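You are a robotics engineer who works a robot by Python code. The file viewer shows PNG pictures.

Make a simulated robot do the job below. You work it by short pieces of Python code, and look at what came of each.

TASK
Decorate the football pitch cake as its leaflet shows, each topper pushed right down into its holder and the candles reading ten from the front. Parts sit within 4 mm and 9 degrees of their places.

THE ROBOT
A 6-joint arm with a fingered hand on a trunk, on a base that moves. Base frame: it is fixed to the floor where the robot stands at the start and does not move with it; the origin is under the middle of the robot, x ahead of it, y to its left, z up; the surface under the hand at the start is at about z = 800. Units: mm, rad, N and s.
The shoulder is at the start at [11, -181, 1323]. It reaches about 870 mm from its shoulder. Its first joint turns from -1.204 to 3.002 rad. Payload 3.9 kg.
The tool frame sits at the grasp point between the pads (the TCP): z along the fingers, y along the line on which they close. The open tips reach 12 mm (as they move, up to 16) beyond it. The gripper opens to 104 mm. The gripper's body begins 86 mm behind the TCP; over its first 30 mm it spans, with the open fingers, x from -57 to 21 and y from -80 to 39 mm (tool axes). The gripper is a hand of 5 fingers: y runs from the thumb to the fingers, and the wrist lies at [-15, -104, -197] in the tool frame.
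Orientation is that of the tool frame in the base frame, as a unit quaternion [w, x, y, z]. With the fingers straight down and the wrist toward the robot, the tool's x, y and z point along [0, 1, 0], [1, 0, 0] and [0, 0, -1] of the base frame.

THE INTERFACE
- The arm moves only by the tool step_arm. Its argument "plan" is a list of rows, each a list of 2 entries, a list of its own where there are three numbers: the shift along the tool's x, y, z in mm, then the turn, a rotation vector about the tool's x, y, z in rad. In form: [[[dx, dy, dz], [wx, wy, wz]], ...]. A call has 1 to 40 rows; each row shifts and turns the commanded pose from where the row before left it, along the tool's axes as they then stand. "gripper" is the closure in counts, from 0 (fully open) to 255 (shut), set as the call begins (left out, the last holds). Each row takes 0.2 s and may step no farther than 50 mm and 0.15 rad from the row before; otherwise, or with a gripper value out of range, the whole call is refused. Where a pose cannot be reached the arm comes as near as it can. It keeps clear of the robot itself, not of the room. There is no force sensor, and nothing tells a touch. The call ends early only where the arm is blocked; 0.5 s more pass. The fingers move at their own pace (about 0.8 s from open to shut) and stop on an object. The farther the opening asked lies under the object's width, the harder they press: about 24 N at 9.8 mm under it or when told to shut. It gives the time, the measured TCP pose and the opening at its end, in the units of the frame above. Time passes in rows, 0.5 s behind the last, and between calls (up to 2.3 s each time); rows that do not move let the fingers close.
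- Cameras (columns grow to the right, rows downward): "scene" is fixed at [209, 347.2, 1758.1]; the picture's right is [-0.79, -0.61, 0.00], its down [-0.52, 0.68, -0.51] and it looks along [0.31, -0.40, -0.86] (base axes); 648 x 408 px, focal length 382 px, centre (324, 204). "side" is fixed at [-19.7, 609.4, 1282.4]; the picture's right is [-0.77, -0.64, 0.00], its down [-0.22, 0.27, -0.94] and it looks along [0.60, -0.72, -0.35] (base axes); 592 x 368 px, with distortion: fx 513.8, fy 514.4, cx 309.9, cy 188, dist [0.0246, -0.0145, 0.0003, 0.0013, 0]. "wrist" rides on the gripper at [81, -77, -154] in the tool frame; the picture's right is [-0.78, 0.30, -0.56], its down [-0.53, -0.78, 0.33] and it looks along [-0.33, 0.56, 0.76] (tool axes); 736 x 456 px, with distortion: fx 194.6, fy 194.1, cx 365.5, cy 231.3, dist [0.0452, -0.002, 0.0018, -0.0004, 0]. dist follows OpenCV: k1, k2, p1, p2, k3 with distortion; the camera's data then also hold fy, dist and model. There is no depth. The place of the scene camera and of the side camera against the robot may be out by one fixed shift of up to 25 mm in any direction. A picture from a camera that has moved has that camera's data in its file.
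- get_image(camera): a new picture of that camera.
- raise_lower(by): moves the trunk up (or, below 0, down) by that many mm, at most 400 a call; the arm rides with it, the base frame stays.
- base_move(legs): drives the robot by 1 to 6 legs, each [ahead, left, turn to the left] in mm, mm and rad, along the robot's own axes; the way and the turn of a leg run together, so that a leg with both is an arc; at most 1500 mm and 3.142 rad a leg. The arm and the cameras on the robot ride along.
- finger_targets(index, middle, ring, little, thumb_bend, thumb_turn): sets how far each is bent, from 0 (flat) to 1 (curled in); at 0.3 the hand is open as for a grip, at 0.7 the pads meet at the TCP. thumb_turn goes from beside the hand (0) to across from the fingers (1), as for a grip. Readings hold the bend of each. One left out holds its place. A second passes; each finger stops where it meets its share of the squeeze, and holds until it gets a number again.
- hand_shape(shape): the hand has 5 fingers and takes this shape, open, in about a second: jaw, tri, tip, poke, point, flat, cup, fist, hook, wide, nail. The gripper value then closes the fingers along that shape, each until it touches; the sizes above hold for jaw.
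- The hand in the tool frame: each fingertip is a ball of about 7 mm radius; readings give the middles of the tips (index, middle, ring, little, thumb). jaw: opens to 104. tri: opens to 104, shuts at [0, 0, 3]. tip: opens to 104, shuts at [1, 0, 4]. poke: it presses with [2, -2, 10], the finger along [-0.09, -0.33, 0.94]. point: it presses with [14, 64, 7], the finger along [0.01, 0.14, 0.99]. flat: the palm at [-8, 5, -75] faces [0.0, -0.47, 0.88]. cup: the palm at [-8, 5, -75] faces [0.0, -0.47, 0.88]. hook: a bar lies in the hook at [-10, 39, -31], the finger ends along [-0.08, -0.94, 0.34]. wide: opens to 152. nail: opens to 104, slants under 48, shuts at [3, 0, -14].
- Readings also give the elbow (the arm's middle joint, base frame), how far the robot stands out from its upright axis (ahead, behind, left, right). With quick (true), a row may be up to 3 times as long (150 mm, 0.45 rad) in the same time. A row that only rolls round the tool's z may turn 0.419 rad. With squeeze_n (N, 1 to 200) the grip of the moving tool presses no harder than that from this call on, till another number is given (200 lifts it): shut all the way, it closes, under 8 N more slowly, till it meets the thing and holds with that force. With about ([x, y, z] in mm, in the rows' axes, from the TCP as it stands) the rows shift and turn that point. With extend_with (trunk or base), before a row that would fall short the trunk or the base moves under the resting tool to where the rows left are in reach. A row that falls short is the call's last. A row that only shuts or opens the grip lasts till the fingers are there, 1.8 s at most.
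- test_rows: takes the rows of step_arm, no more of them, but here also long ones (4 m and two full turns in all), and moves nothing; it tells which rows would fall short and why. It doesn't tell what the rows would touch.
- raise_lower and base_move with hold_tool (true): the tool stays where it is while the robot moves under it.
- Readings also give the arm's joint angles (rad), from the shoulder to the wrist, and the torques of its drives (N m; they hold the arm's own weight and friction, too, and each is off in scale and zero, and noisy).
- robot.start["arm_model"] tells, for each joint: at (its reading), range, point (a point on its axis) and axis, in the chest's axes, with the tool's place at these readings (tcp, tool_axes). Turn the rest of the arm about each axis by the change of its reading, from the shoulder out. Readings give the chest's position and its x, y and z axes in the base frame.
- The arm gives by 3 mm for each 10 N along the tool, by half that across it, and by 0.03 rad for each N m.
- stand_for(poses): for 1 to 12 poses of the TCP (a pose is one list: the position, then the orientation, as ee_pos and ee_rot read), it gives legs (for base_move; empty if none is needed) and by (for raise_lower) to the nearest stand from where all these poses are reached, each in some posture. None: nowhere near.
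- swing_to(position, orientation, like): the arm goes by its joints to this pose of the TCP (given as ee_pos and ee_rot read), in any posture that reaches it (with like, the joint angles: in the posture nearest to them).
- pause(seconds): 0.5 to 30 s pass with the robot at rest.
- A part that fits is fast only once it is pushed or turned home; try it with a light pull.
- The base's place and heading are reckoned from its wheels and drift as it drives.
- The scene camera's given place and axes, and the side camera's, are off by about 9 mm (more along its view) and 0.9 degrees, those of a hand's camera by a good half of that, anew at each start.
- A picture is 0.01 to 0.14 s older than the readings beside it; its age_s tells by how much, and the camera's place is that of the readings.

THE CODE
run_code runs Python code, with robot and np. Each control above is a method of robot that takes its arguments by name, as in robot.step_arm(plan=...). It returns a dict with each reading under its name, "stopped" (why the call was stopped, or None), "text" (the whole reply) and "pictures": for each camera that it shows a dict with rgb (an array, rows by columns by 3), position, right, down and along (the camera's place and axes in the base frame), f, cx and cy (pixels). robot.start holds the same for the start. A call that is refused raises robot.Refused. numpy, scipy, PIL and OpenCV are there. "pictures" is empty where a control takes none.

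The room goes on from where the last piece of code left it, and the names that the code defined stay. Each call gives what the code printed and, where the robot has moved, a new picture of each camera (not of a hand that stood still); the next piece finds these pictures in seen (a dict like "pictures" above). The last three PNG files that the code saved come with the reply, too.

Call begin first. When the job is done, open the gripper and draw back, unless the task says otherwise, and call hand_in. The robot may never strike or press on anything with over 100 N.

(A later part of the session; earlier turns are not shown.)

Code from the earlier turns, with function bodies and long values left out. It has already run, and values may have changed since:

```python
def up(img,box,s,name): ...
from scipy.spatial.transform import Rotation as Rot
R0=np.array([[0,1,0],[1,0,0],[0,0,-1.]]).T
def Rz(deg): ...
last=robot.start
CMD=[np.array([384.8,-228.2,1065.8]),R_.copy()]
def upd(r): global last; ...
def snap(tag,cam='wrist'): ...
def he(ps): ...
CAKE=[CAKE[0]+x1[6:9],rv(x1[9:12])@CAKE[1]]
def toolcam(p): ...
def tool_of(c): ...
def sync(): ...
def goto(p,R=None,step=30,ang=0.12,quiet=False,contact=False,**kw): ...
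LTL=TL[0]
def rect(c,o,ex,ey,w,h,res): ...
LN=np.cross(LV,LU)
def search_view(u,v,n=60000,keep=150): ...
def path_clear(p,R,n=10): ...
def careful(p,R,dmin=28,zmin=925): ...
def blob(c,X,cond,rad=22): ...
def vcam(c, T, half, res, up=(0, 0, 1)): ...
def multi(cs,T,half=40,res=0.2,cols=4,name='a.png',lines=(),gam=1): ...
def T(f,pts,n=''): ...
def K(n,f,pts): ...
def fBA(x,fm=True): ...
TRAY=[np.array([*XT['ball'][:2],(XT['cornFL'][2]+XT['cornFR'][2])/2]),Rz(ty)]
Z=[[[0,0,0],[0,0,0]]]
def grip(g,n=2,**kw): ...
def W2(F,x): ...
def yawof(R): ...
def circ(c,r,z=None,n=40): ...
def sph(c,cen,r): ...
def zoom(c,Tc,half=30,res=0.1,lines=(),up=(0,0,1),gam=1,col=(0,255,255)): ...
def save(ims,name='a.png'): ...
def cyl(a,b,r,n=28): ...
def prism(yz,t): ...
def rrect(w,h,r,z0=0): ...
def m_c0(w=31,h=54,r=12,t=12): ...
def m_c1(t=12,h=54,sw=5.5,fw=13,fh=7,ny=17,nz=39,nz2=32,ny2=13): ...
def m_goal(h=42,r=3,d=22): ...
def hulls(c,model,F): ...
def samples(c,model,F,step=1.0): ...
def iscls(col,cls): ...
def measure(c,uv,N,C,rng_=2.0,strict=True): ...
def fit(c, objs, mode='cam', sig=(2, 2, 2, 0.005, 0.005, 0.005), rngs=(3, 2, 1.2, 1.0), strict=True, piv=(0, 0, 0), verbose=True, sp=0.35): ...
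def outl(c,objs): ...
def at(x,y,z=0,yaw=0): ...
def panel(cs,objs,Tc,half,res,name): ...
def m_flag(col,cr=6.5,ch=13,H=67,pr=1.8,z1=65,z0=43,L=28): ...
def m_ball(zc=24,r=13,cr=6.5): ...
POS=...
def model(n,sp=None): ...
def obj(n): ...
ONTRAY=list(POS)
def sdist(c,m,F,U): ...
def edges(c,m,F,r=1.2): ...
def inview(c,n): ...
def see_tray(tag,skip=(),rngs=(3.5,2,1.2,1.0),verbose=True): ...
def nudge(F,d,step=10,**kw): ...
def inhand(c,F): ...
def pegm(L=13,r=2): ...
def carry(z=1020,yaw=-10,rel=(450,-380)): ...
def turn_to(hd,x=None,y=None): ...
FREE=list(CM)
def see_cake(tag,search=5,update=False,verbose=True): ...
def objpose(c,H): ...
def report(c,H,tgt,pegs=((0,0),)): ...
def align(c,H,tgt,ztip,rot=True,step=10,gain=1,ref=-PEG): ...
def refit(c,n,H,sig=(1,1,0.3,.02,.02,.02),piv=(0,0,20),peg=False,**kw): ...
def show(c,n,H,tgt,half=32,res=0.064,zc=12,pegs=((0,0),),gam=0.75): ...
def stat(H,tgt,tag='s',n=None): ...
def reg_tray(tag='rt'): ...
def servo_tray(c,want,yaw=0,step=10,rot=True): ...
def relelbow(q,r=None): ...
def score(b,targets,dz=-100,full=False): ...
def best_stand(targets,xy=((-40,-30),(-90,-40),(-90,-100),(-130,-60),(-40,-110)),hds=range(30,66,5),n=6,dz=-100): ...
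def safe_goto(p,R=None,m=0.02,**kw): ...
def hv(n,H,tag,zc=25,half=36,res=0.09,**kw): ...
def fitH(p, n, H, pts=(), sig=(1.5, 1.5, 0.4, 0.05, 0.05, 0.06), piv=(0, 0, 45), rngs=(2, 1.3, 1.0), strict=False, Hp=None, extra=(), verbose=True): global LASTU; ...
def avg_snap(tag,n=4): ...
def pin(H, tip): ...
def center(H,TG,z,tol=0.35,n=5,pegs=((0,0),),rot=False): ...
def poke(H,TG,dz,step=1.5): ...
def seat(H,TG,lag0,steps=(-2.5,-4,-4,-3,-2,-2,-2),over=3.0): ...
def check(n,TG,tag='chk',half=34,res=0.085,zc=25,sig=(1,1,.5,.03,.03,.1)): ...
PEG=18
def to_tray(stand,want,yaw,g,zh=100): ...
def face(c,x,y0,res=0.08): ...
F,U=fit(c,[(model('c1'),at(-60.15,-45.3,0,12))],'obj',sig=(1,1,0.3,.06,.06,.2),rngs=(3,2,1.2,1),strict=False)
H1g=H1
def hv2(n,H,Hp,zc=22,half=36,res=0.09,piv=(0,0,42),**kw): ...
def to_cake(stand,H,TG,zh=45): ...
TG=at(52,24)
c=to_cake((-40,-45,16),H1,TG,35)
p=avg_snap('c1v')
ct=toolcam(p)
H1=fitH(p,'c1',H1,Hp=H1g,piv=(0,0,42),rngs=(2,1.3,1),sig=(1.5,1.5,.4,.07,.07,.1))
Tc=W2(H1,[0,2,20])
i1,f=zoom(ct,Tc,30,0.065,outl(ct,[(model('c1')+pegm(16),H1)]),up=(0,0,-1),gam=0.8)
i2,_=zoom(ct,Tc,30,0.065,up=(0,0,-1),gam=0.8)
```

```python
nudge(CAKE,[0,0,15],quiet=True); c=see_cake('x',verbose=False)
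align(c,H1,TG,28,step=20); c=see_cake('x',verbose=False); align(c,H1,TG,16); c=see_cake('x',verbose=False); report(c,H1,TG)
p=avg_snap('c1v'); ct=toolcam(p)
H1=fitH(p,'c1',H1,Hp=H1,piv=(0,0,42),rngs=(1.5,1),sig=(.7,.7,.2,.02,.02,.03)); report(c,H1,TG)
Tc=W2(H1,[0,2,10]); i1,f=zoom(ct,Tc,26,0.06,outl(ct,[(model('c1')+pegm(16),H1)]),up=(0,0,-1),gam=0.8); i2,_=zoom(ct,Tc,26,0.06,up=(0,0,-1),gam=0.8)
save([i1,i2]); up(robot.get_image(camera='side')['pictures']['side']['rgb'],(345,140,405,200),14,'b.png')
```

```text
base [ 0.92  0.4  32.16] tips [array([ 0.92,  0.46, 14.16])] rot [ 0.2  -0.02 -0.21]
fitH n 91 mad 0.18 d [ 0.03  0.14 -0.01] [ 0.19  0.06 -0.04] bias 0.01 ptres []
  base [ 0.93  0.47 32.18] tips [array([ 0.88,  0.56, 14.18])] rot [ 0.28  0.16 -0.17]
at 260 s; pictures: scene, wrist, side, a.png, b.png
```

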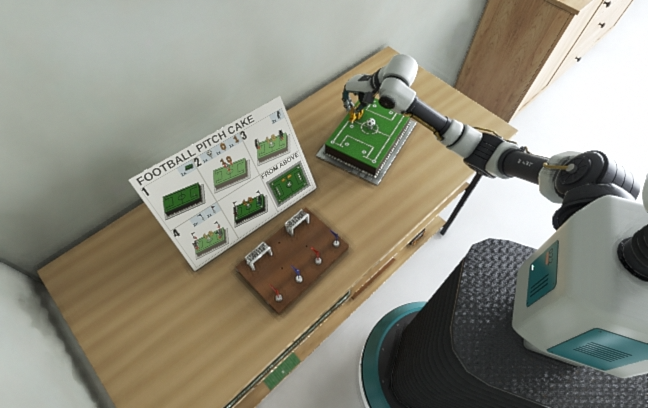

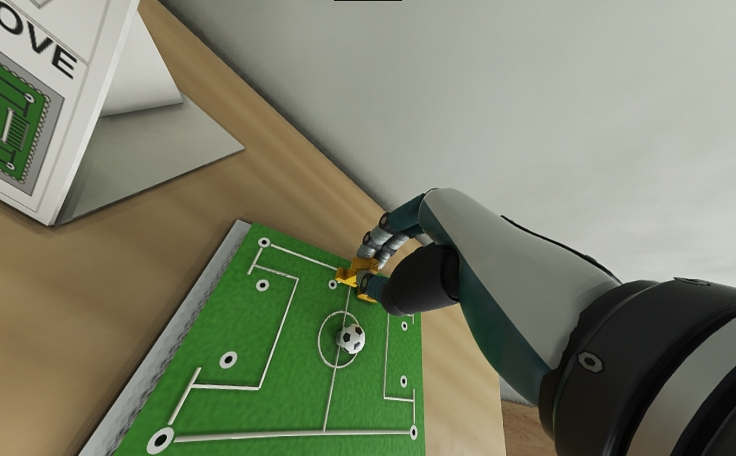

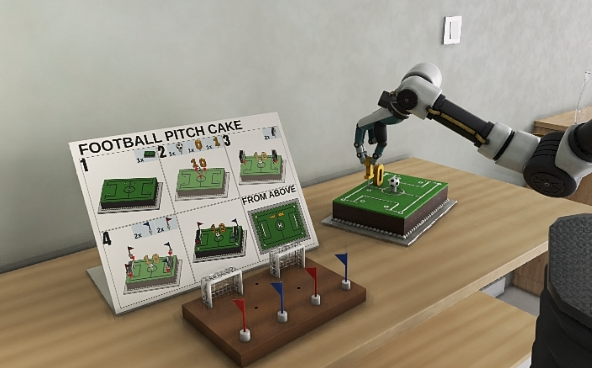

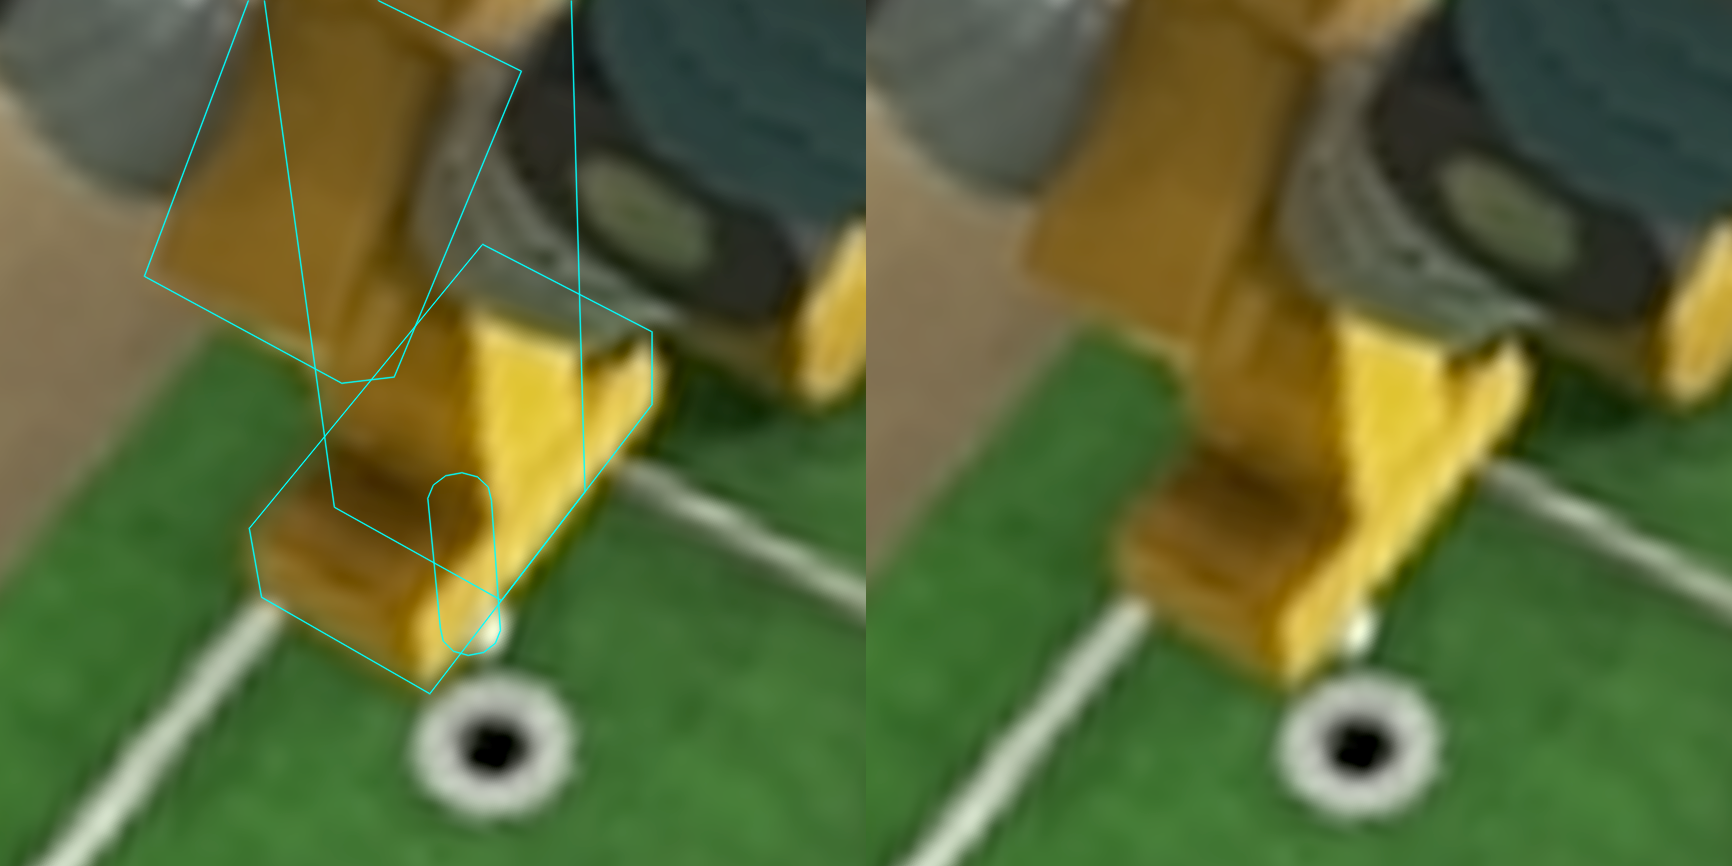

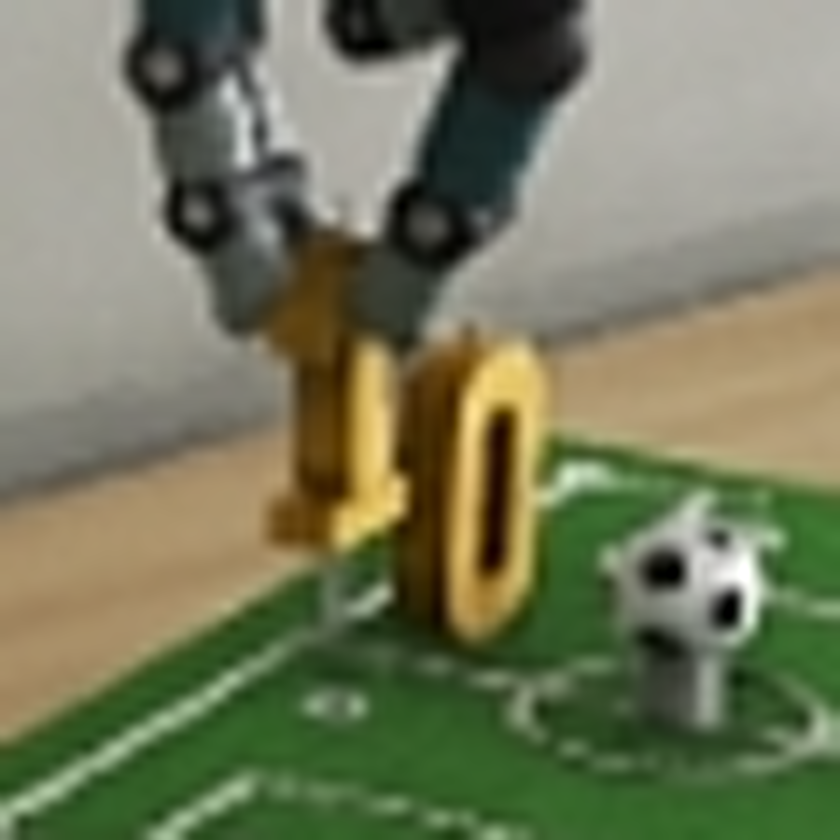

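```python
H1=[H1[0]+[-0.25,-0.2,0],H1[1]]
c=center(H1,TG,6); c=center(H1,TG,2.0); lag0=tool_of(c)[0][2]-(CMD[0][2]-CAKE[0][2]); print('lag0',lag0)
ims=[show(c,'c1',H1,TG,zc=0,half=16,res=0.06)]
for dz in(-2,-2):
    c,lag=poke(H1,TG,dz); ims+=[show(c,'c1',H1,TG,zc=0,half=16,res=0.06)]
save(ims)
```

```text
err [-0.04 -0.86  3.69]
   err [0.05 0.   3.43]
   err [-0.07  0.35  4.41]
   err [-0.11  0.28  4.35]
   err [0.3  0.1  3.05]
  base [ 0.34  0.02 21.05] tips [array([0.3 , 0.1 , 3.05])] rot [ 0.23  0.14 -0.17]
   err [-0.07 -0.23  0.69]
   err [-0.09  0.14 -0.57]
   err [-0.17 -0.38  0.3 ]
   err [-0.34  0.2   0.2 ]
   err [-0.23  0.4   0.41]
  base [-0.19  0.32 18.41] tips [array([-0.23,  0.4 ,  0.41])] rot [ 0.25  0.11 -0.18]
lag0 1.981417879714087
tip [-0.29  0.67 -1.85] lag 1.7 tq [16.92  6.03  1.22] 11.3
tip [ 0.08  0.44 -3.14] lag 2.4 tq [18.1   5.63  1.21] 11.3
at 267 s; pictures: scene, wrist, side, a.png
```

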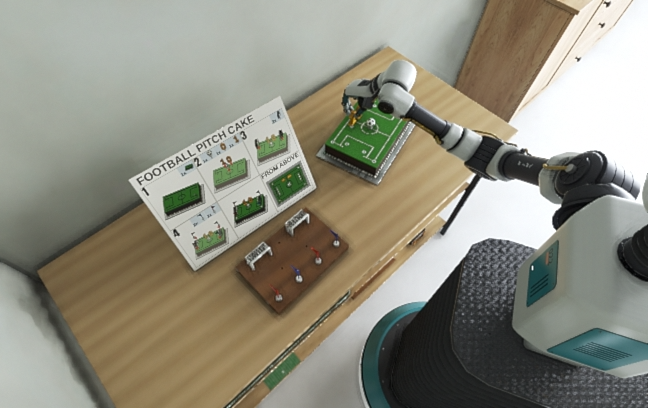

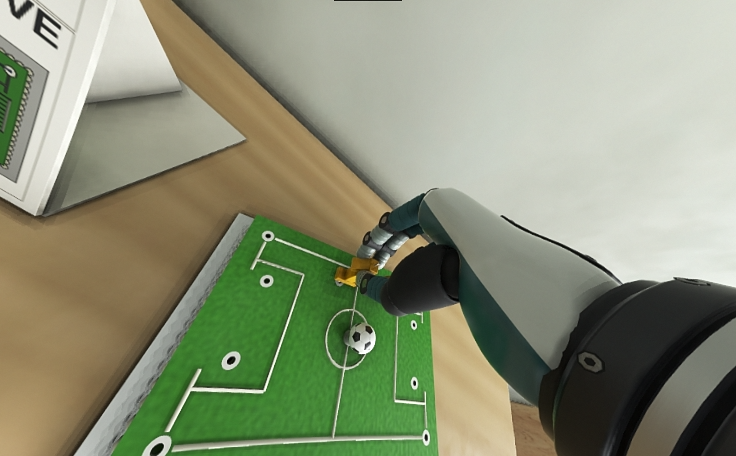

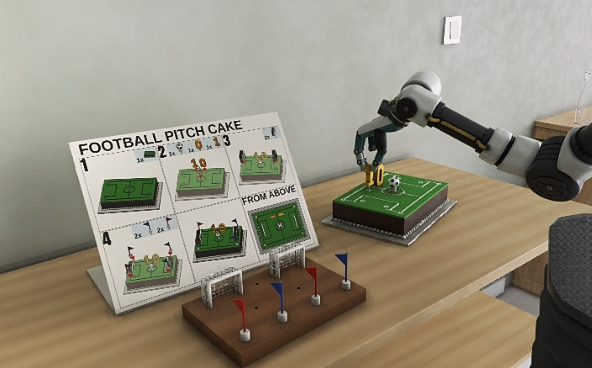

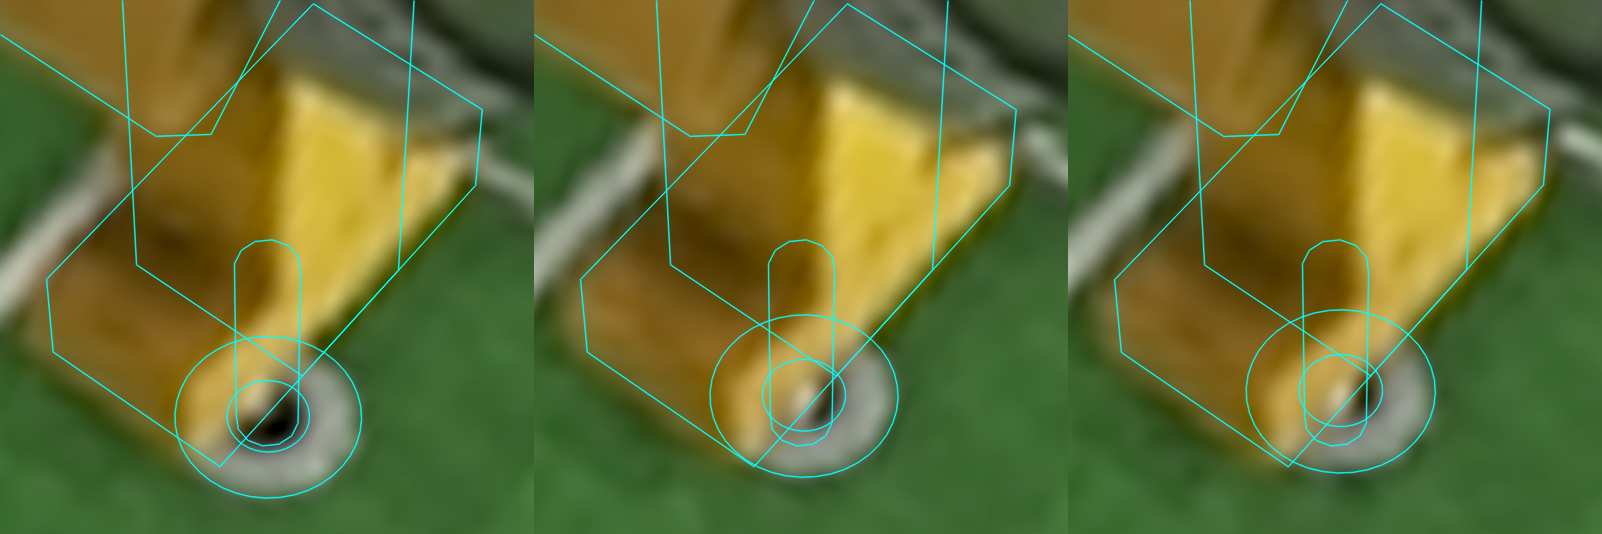

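```python
_align=align
def align(c,H,tgt,ztip,rot=True,step=10,gain=1): return _align(c,H,tgt,ztip,rot,step,gain,ref=-PEG)
nudge(CAKE,[-0.4,-0.6,0],quiet=True,contact=True); ims=[]
for dz in(-2,-3):
    c,lag=poke(H1,TG,dz); ims+=[show(c,'c1',H1,TG,zc=15,half=32,res=0.08)]
    if lag>4.5: break
save(ims)
```

```text
tip [-0.32 -0.01 -5.97] lag 1.6 tq [18.17  5.65  1.15] 11.3
tip [-0.33  0.22 -9.2 ] lag 1.4 tq [16.81  5.7   1.18] 11.3
at 269 s; pictures: scene, wrist, side, a.png
```

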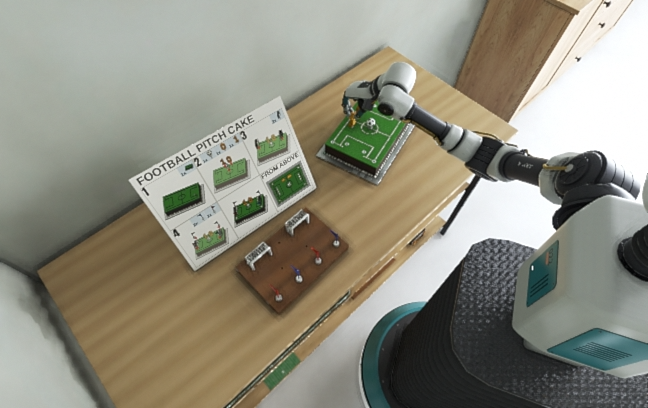

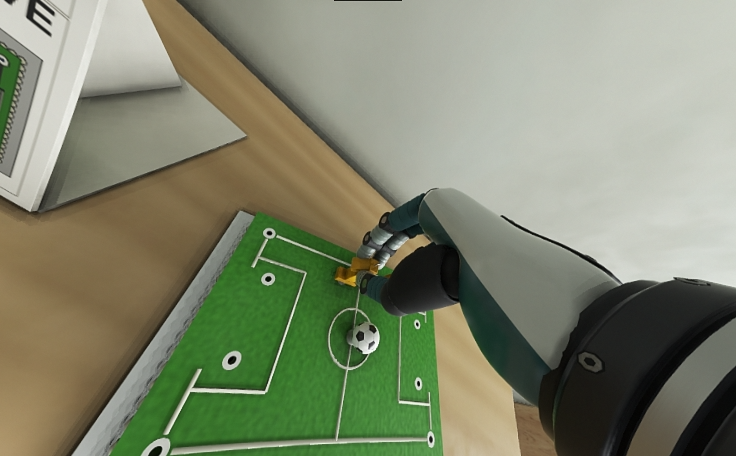

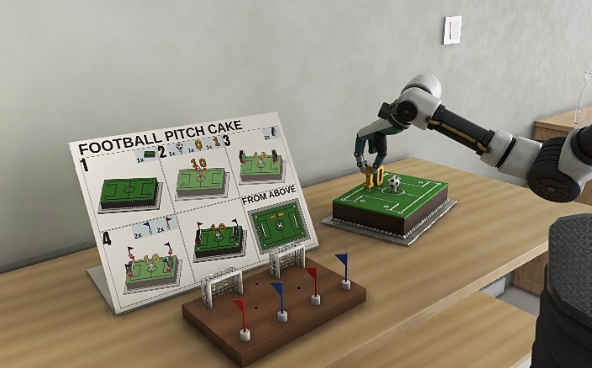

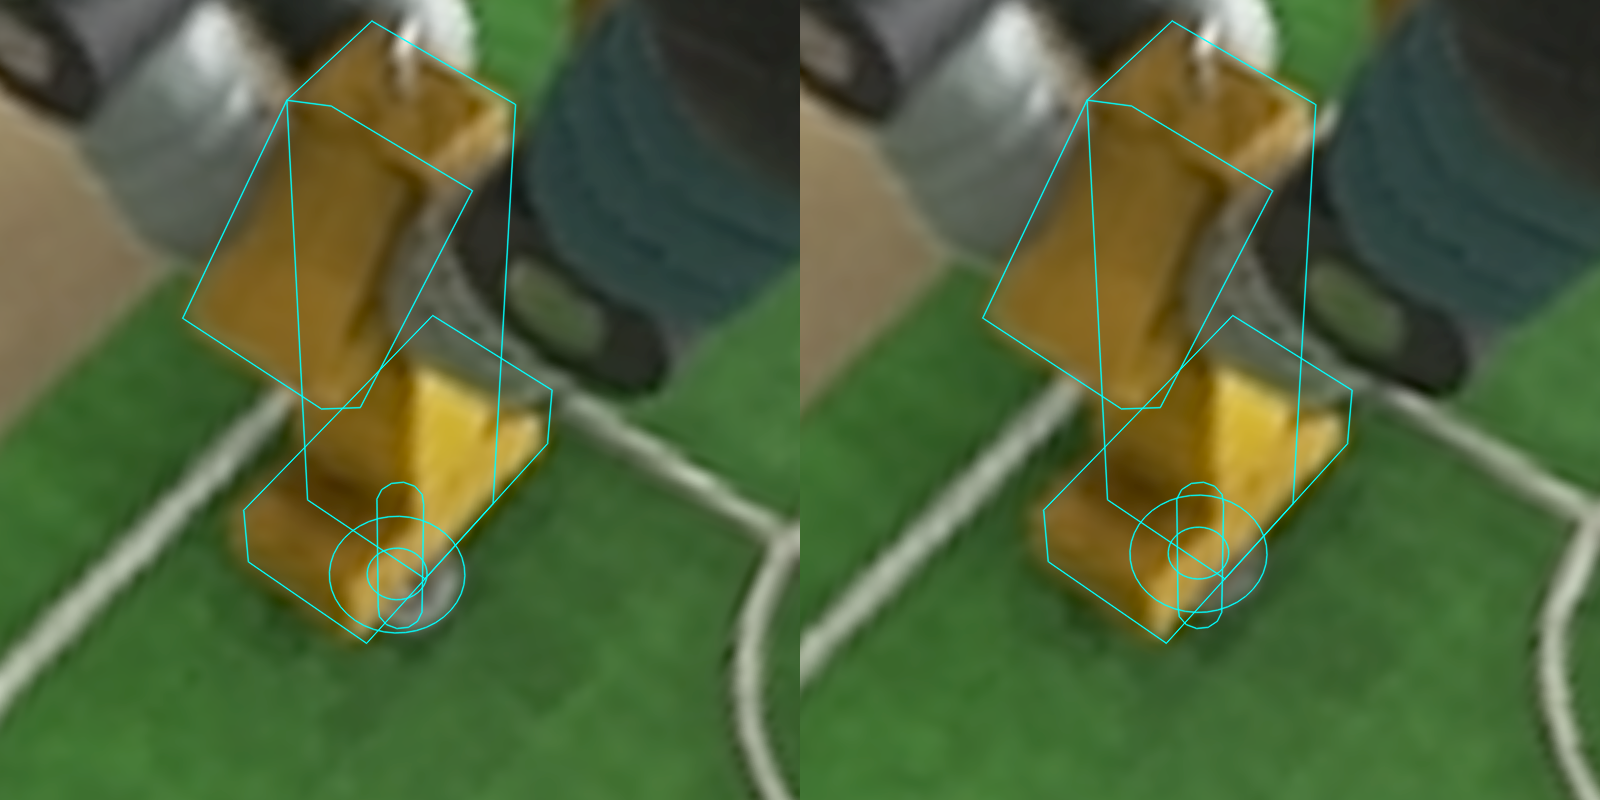

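```python
c=seat(H1,TG,1.5,steps=(-4,-3,-2,-2,-2,-2),over=3.5)
def release(H,TG,g1=208,g2=185,lag0=1.8,upz=45):
    c=see_cake('x',verbose=False); lag=tool_of(c)[0][2]-(CMD[0][2]-CAKE[0][2])
    poke(H,TG,max(0,lag-lag0))
    upd(robot.step_arm(plan=Z*2,gripper=255,squeeze_n=4)); grip(g1,n=2); grip(g2,n=2)
    if upz: nudge(CAKE,[0,0,upz],step=8)
release(H1,TG)
i1=check('c1',TG)
safe_goto(W2(CAKE,[75,-50,110]),CAKE[1]@R0,step=20); i2=check('c1',TG); check('c0',at(52,-24)); save([i1,i2])
```

```text
tip [ -0.51  -0.38 -13.43] lag 1.1 tq [16.92  6.02  1.11] 11.3
tip [ -0.53  -0.13 -16.92] lag 0.7 tq [16.86  6.19  1.19] 11.3
tip [  0.23  -0.18 -17.55] lag 2.0 tq [16.57  5.81  1.11] 11.3
tip [  0.03  -0.42 -18.02] lag 3.6 tq [14.89  4.98  0.68] 11.8
tip [  0.36  -0.39 -18.56] lag 5.0 tq [14.06  4.31  0.6 ] 12.1
tip [  0.05  -0.39 -18.13] lag 2.2 tq [16.37  5.75  0.75] 12.0
open 16.8 tips [[9.0, 17.6, 4.9], [-9.1, 17.2, 4.3], [-24.7, -8.0, -57.3], [-36.5, -8.3, -63.3], [-1.2, -16.8, 2.8]] bend [0.62, 0.63, 0.96, 0.97, 0.64, 1.0]
open 25.5 tips [[8.8, 20.5, 4.2], [-9.5, 21.6, 4.0], [-25.0, -7.2, -54.8], [-37.1, -9.4, -61.5], [0.2, -22.2, 2.7]] bend [0.59, 0.59, 0.95, 0.96, 0.61, 1.0]
at [ 620.4 -360.   945.9] err [0.36 2.84 0.68] rot [ 0.3  -0.03  0.02] open 25.5 q [ 0.48  0.7   1.65  0.47 -1.39  0.35] 
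fit n 97 mad 0.18 d [ 0.73 -0.71  0.12] [-0.25 -0.3   1.3 ] bias -0.06
c1 offset [ 0.73 -0.71  0.12] rot [-0.25 -0.3   1.3 ]
at [ 655.2 -431.2  966.4] err [ 1.41  3.09 -0.51] rot [ 0.33 -0.15 -0.28] open 25.5 q [ 0.74  0.77  1.27  0.68 -1.38 -0.04] 
fit n 109 mad 0.13 d [ 0.72 -0.72  0.16] [ 0.03  0.21 -0.65] bias 0.12
c1 offset [ 0.72 -0.72  0.16] rot [ 0.03  0.21 -0.65]
fit n 88 mad 0.07 d [0.91 0.6  0.05] [ 0.55 -0.2  -0.37] bias 0.07
c0 offset [0.91 0.6  0.05] rot [ 0.55 -0.2  -0.37]
at 281 s; pictures: scene, wrist, side, a.png
```

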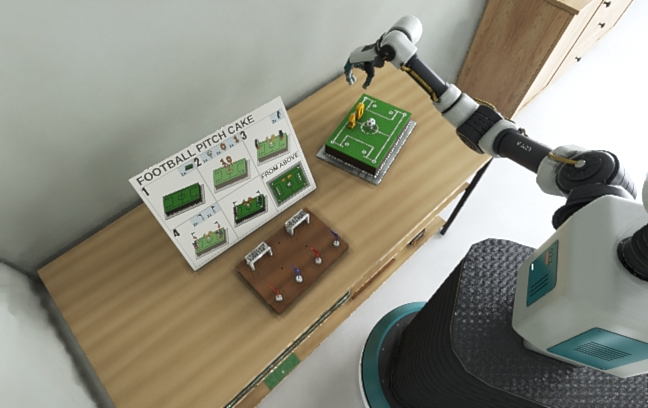

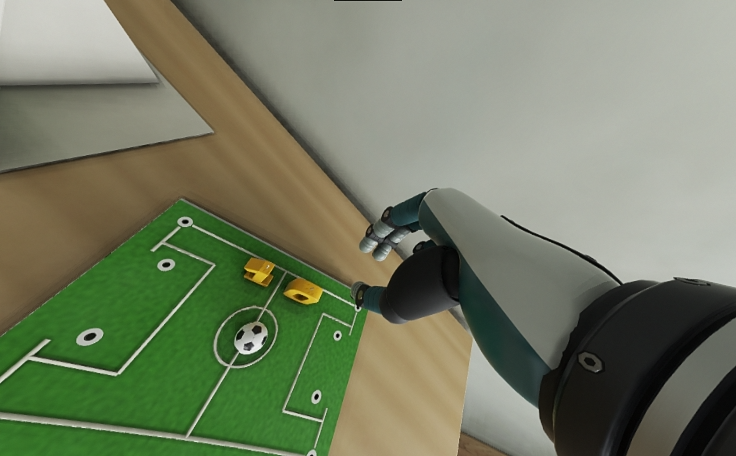

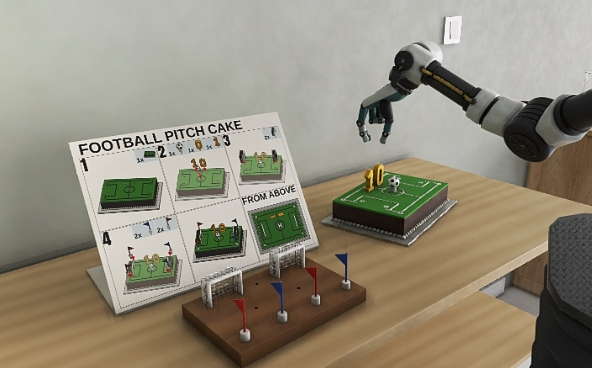

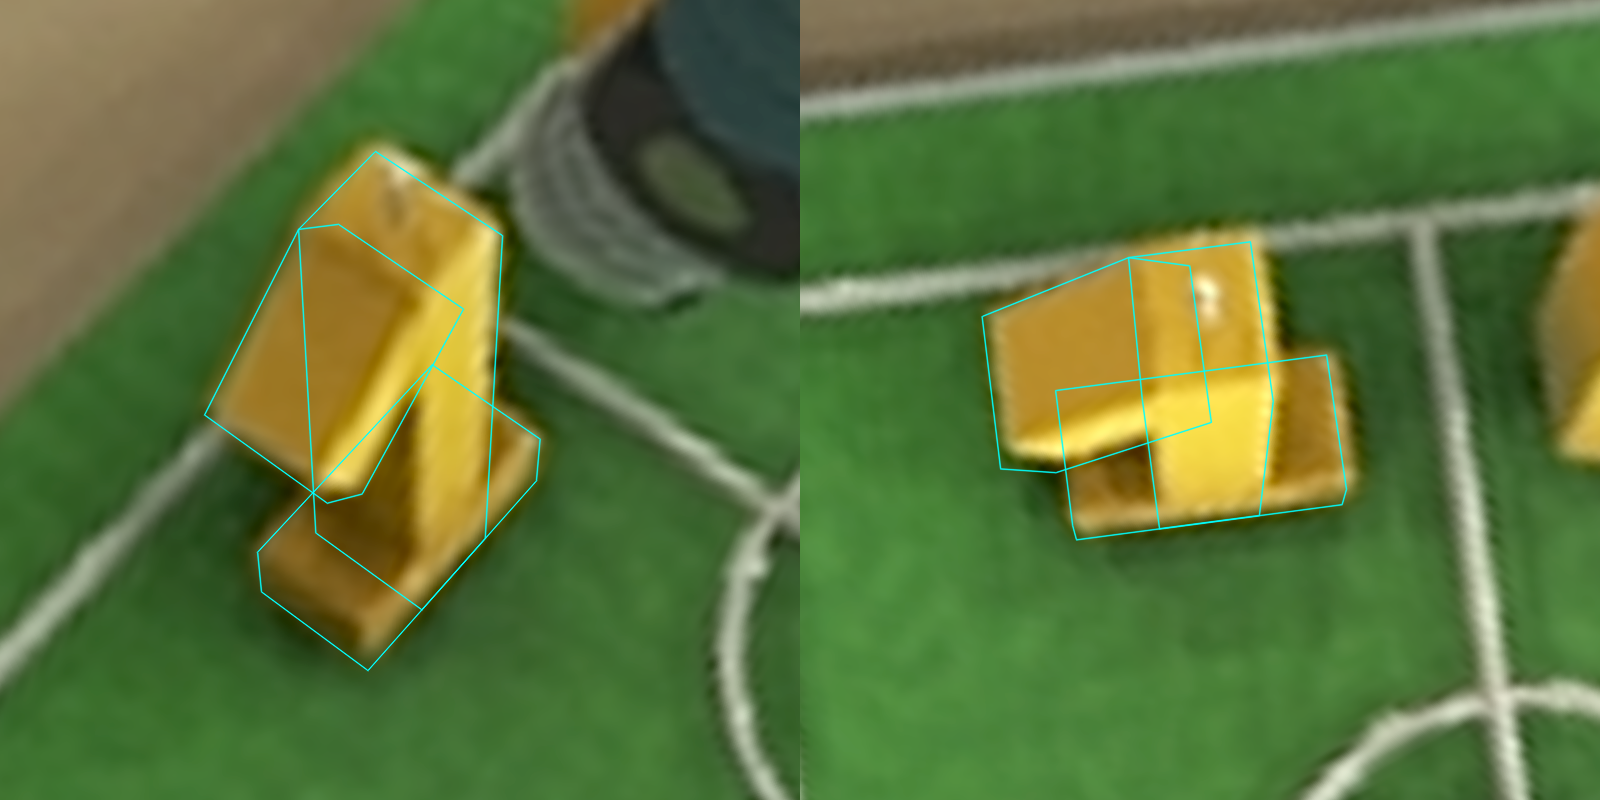

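```python
for n in('gL','gR'):
    w=np.array([POS[n][0]+10.3,POS[n][1],0])
    tg=[(W2(TRAY,w+[0,0,z]),TRAY[1]@R0) for z in(44,150)]
    print(n,best_stand(tg,xy=((-120,-60),(-80,-50),(-40,-30)),hds=range(25,51,5),n=3),'leaf',(W2(TRAY,w+[75,0,84])-LTL)@LN,(W2(TRAY,w+[40,0,35])-LTL)@LN)
XY=((-40,-40),(-100,-60),(-40,-120),(-100,-140),(-50,-200),(-60,-280))
for nm,pos,yaw in(('L',[0,106,0],90),('R',[0,-106,0],-90)):
    tg=[(W2(CAKE,np.array(pos)+[0,0,z]),CAKE[1]@Rz(yaw)@R0) for z in(44,165)]
    print(nm,best_stand(tg,xy=XY,hds=range(-30,61,10),n=5))
```

```text
gL [((0.39, 0.39, 335, 1169), -120, -60, 45), ((0.36, 0.36, 329, 1202), -120, -60, 40), ((0.32, 0.32, 343, 1130), -120, -60, 50)] leaf 65.45497546663194 72.47549029282477
gR [((0.35, 0.35, 290, 1183), -120, -60, 30), ((0.29, 0.29, 301, 1143), -120, -60, 35), ((0.27, 0.27, 258, 1136), -80, -50, 30)] leaf 53.54150948705907 60.56202431325191
L [((0.76, 0.76, 498, 1121), -50, -200, 40), ((0.43, 0.43, 511, 1259), -60, -280, 50), ((0.4, 0.4, 501, 1131), -100, -60, 40), ((0.36, 0.36, 490, 1099), -100, -140, 40), ((0.33, 0.33, 492, 1102), -40, -40, 30)]
R [((0.32, 0.32, 400, 1067), -40, -40, 0), ((0.3, 0.3, 363, 1096), -40, -120, -10), ((0.27, 0.27, 408, 1083), -100, -140, 10), ((0.26, 0.26, 442, 1064), -100, -60, 20), ((0.2, 0.2, 369, 1042), -40, -120, 0)]
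at 281 s; pictures: none, as the robot has not moved
```

```python
wg=np.array([POS['gL'][0]+10.3,POS['gL'][1],44.3])
c=to_tray((-110,-60,42),wg,0,150)
servo_tray(c,[*wg[:2],68],0); c=see_tray('g1a')
servo_tray(c,wg,0,step=6,rot=False); c=see_tray('g1b'); print(wg)
save([zoom(c,[0,69,30],48,0.096,outl(c,[obj('gL')]),gam=.8)[0]])
up(robot.get_image(camera='side')['pictures']['side']['rgb'],(170,200,300,330),7,'b.png')
```

```text
at [ 654.7 -434.4 1020.6] err [ 0.91 -0.11  0.6 ] rot [ 0.33 -0.15 -0.28] open 25.5 q [ 0.85  0.79  1.28  0.67 -1.5  -0.05] 
at [ 496.7 -280.7 1030.2] err [-0.03  1.6   0.2 ] rot [ 0.49 -0.14 -0.35] open 25.5 q [ 0.34  0.94  2.25  0.77 -1.7   0.67] 
base [-108.2  -67.1] 42.055102162602424 tcp [ 478.7  -37.5 1030.6] cmd diff [-1.77 10.32  0.6 ] [ 0.26 -0.01  0.3 ]
open 39.4 tips [[9.0, 29.3, 4.0], [-8.8, 28.1, 4.0], [-25.0, -7.2, -54.8], [-37.1, -9.4, -61.5], [0.3, -30.7, 2.8]] bend [0.53, 0.54, 0.95, 0.96, 0.54, 1.0]
at [566.5 153.  976. ] err [-2.18  0.38  0.19] rot [ 0.08 -0.09 -0.15] open 39.5 q [ 0.93 -0.03  1.19 -0.51 -1.62  0.76] 
at [566.8 152.7 925.6] err [-1.88  0.08 -0.21] rot [ 0.08 -0.09 -0.06] open 39.5 q [ 0.86 -0.03  1.15 -0.52 -1.52  0.81] 
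fit n 707 mad 0.17 d [ 1.39  0.39 -0.9 ] [-0.19  0.23  0.05] bias -0.04
tray [559.5   85.16 824.49] -7.91114963527173 shift [ 1.13  1.14 -1.32]
fit n 696 mad 0.19 d [-0.32  0.09 -0.13] [-0.07  0.1  -0.2 ] bias -0.03
tool in tray [ 1.01 68.81 68.84] yaw -0.05 z axis [ -0.06   0.02 -57.3 ]
fit n 592 mad 0.19 d [ 0.23 -1.21  0.97] [ 0.09  0.04 -0.23] bias -0.01
tool in tray [ 0.65 69.53 44.3 ] yaw -0.05 z axis [ -0.05  -0.02 -57.3 ]
[ 0.5  69.37 44.3 ]
at 295 s; pictures: scene, wrist, side, r.png, a.png, b.png
```

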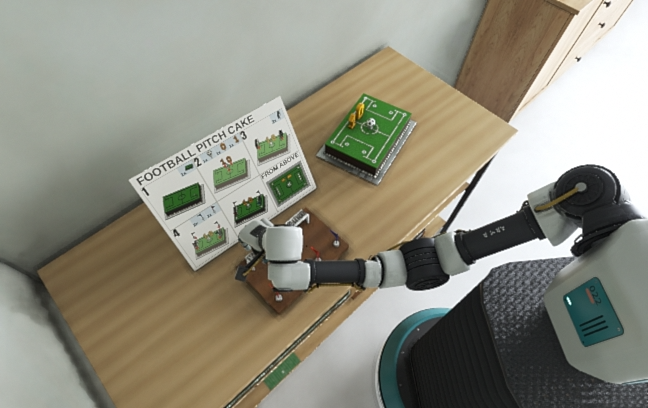

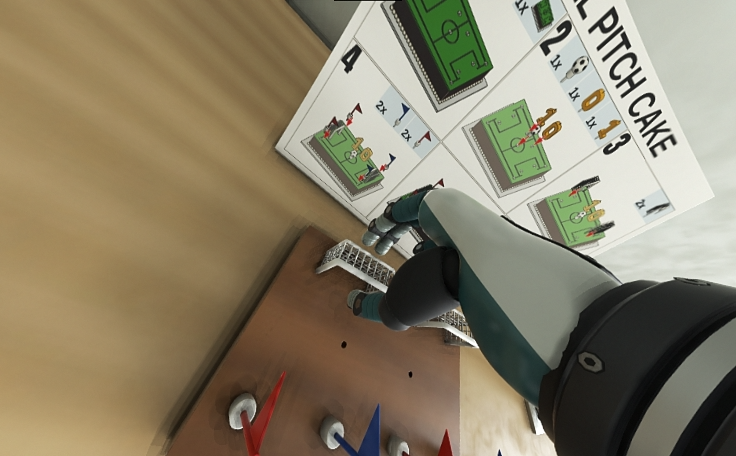

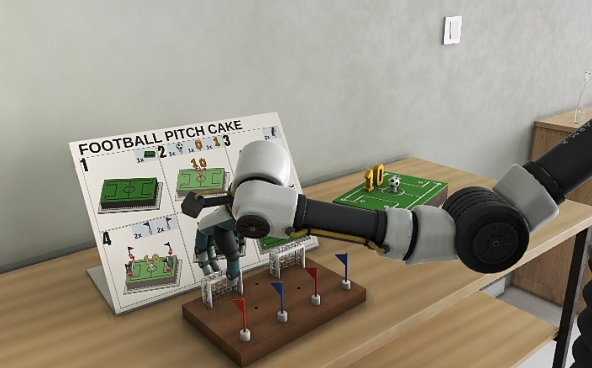

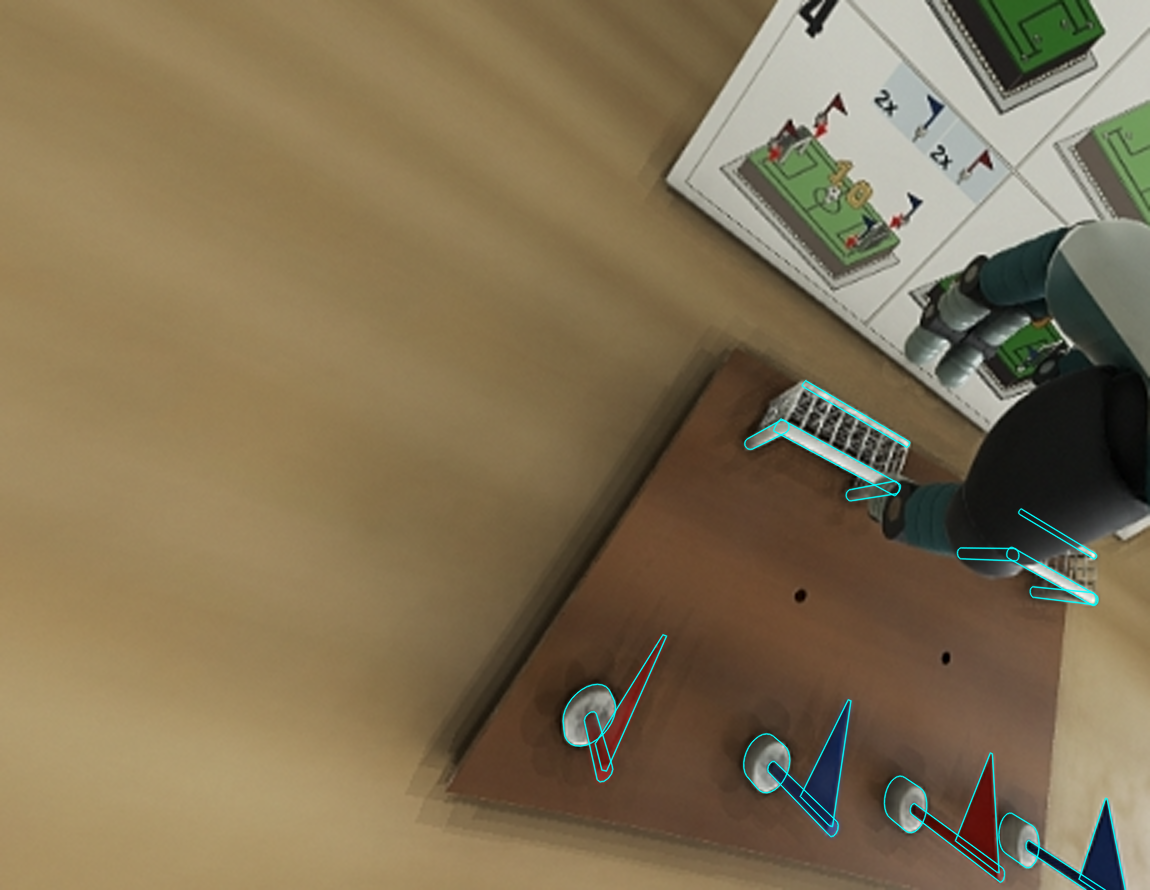

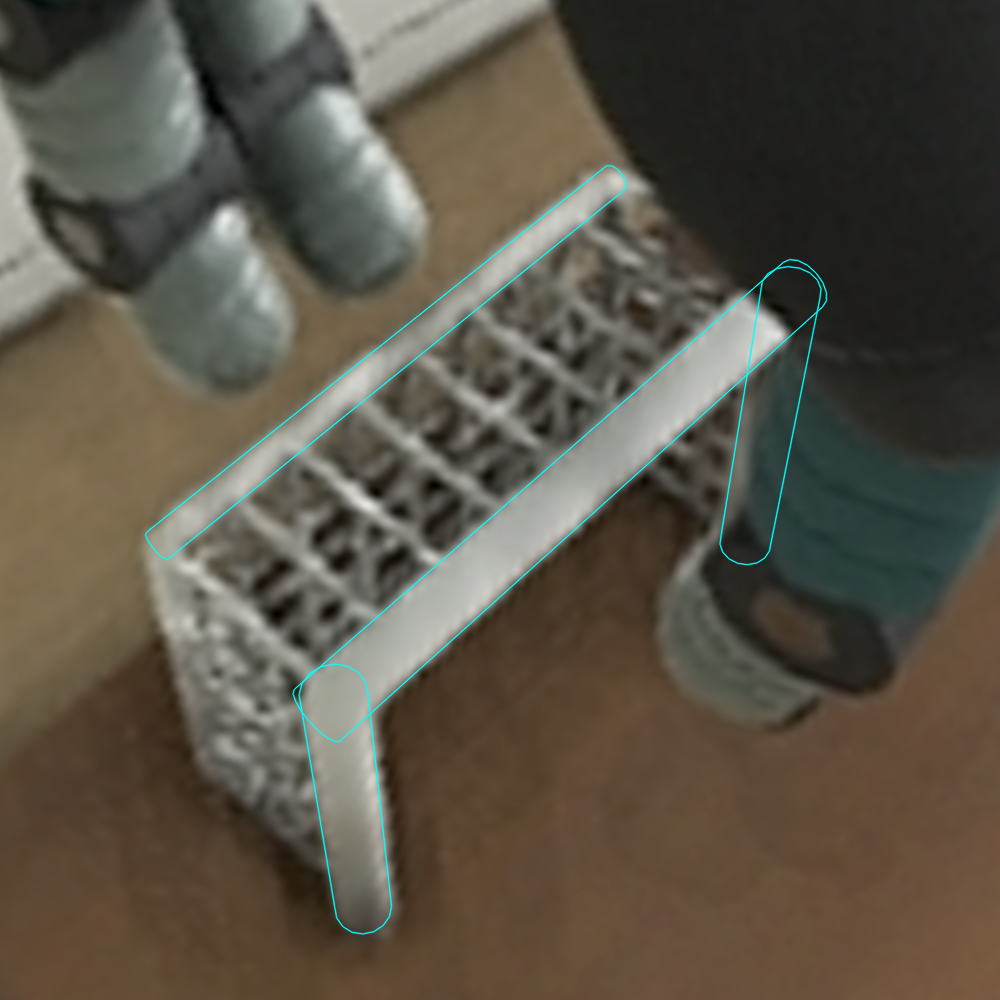

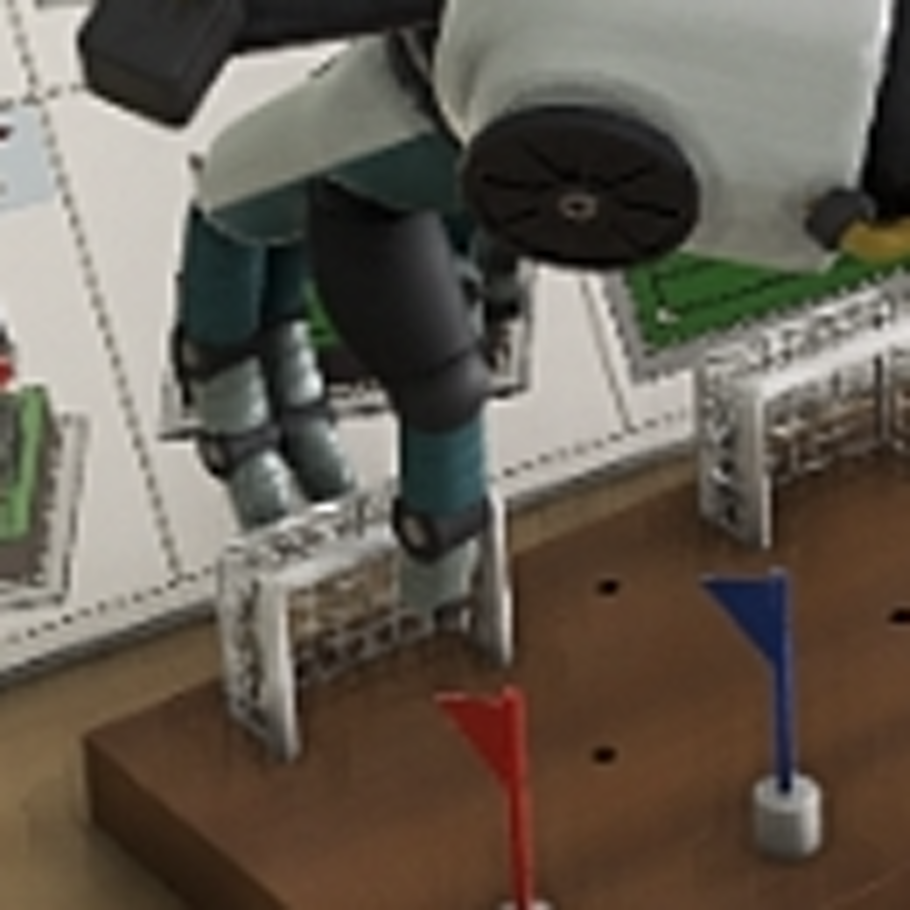

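```python
upd(robot.step_arm(plan=Z,squeeze_n=8))
grip(175,n=2); grip(187,n=2); grip(197,n=2)
c=see_tray('g1c',skip=['gL']); i1=zoom(c,[0,69,30],44,0.1,outl(c,[obj('gL')]),gam=.8)[0]
save([i1])
```

```text
open 32.7 tips [[9.2, 23.2, 4.5], [-8.3, 23.3, 3.3], [-25.0, -7.6, -56.2], [-35.7, -8.7, -61.8], [0.4, -22.9, 2.6]] bend [0.58, 0.58, 0.95, 0.96, 0.58, 1.0]
open 27.7 tips [[9.5, 20.6, 4.2], [-9.2, 21.5, 3.7], [-25.3, -6.6, -55.2], [-37.4, -8.0, -62.0], [0.4, -21.7, 3.9]] bend [0.59, 0.59, 0.95, 0.96, 0.6, 1.0]
open 25.1 tips [[8.6, 20.1, 3.4], [-9.3, 20.3, 3.9], [-25.3, -7.4, -59.0], [-35.9, -7.8, -65.2], [-0.1, -18.7, 3.6]] bend [0.61, 0.6, 0.98, 0.98, 0.61, 1.0]
fit n 475 mad 0.17 d [-0.26 -1.05  1.27] [ 0.06  0.1  -0.34] bias 0.02
tool in tray [ 0.59 69.61 44.37] yaw 0.03 z axis [ -0.04  -0.09 -57.3 ]
at 298 s; pictures: scene, wrist, side, a.png
```

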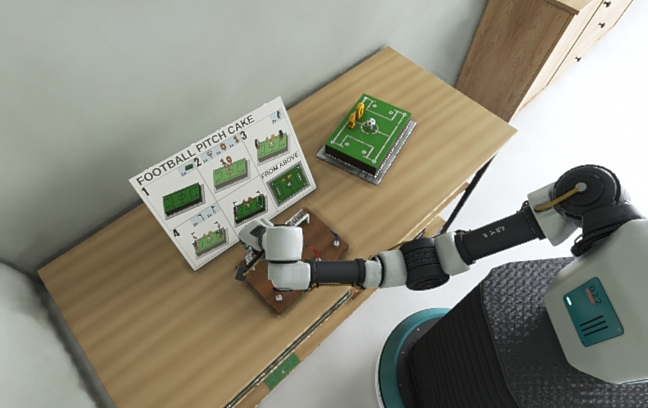

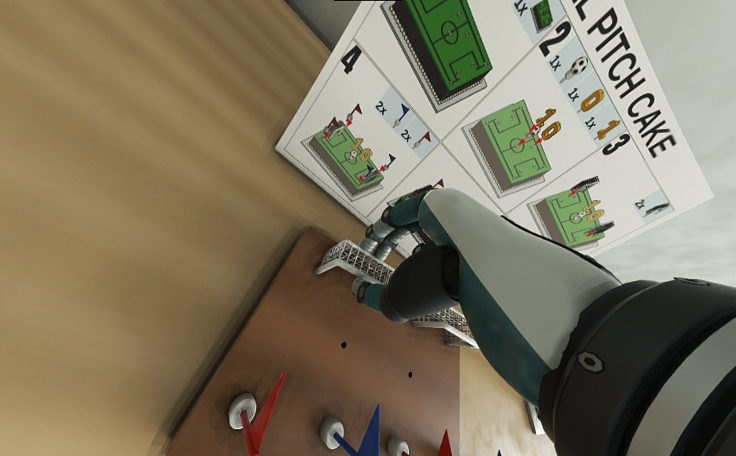

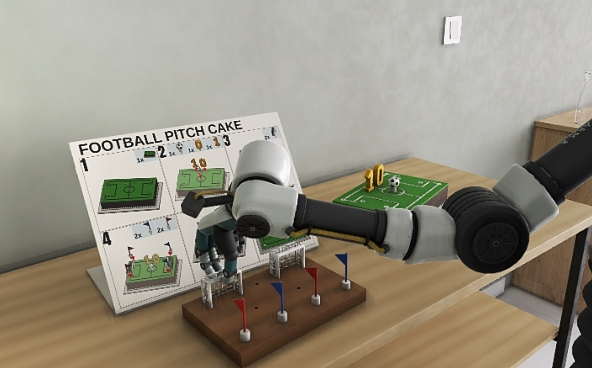

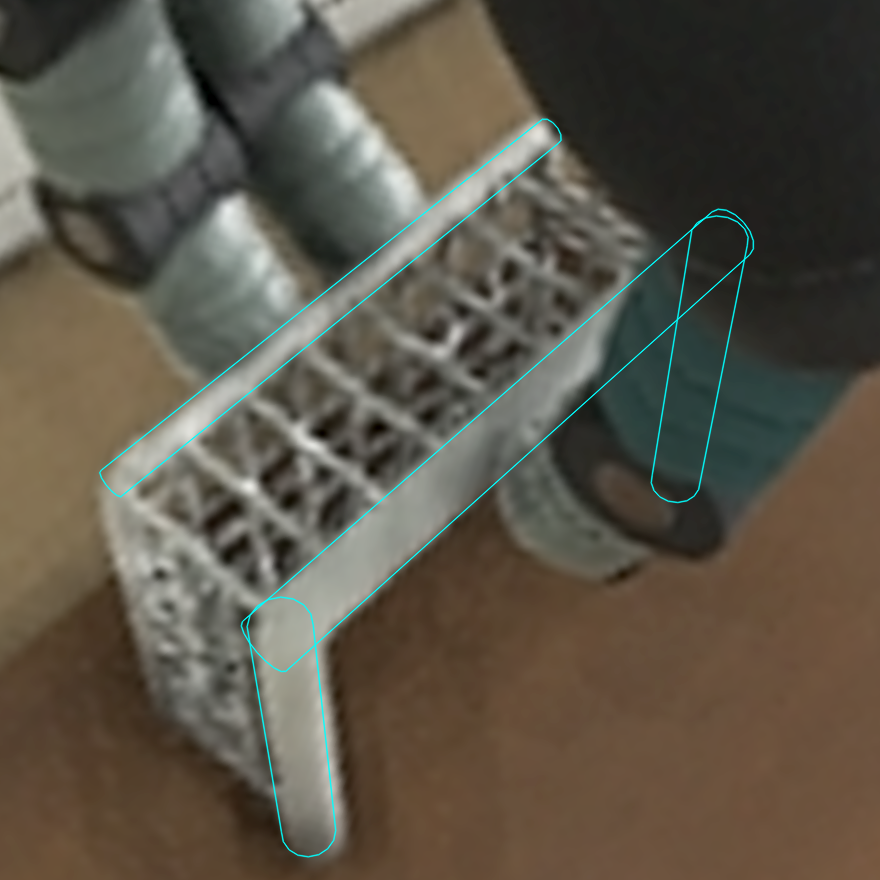

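```python
grip(255,n=3,squeeze_n=8)
c=see_tray('g1d',skip=['gL'])
F,U=fit(c,[obj('gL')],'obj',sig=(1,1,0.2,.01,.03,.03),rngs=(2,1.2,1),strict=False); print(F[0],np.degrees(Rot.from_matrix(F[1]).as_rotvec()))
HG=inhand(c,F); HGg=HG; print(HG[0],np.degrees(Rot.from_matrix(HG[1]@R0).as_rotvec()))
i1=zoom(c,[0,69,25],44,0.1,outl(c,[(model('gL'),F)]),gam=.8)[0]
nudge(TRAY,[0,0,10],step=3); upd(robot.pause(seconds=3))
HG,i2=hv2('gL',HG,HGg,piv=(10,0,42),half=44,res=0.1,zc=25); print(last['fingertips']); save([i1,i2])
```

```text
open 24.5 tips [[7.8, 19.1, 3.7], [-7.5, 20.1, 3.2], [-24.5, -4.6, -64.8], [-36.6, -4.6, -71.0], [0.1, -18.4, 2.6]] bend [0.61, 0.61, 1.0, 1.0, 0.61, 1.0]
fit n 479 mad 0.20 d [ 0.   -0.97  1.2 ] [ 0.09  0.04 -0.29] bias 0.02
tool in tray [ 0.59 69.63 44.42] yaw 0.03 z axis [ -0.03  -0.01 -57.3 ]
fit n 101 mad 0.12 d [-0.55 -0.59 -0.03] [-0.11  1.41  1.08] bias -0.14
[-10.35  68.78  -0.03] [-0.11  1.41  1.09]
[ -0.84 -10.92  44.46] [ 1.37 -0.1  -1.06]
at [569.  155.  880.3] err [-0.61  0.22  1.21] rot [ 0.11 -0.06 -0.08] open 24.5 q [ 0.81 -0.03  1.06 -0.52 -1.41  0.87] 
fitH n 101 mad 0.13 d [0.07 0.03 0.07] [ 0.21 -0.12  0.06] bias -0.03 ptres []
in hand [ -0.85 -11.04  44.49] [ 1.59 -0.22 -1.  ] 24.5
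[[7.8, 19.1, 3.7], [-7.5, 20.1, 3.2], [-24.5, -4.6, -64.8], [-36.6, -4.6, -71.0], [0.1, -18.4, 2.6]]
at 303 s; pictures: scene, wrist, side, a.png
```

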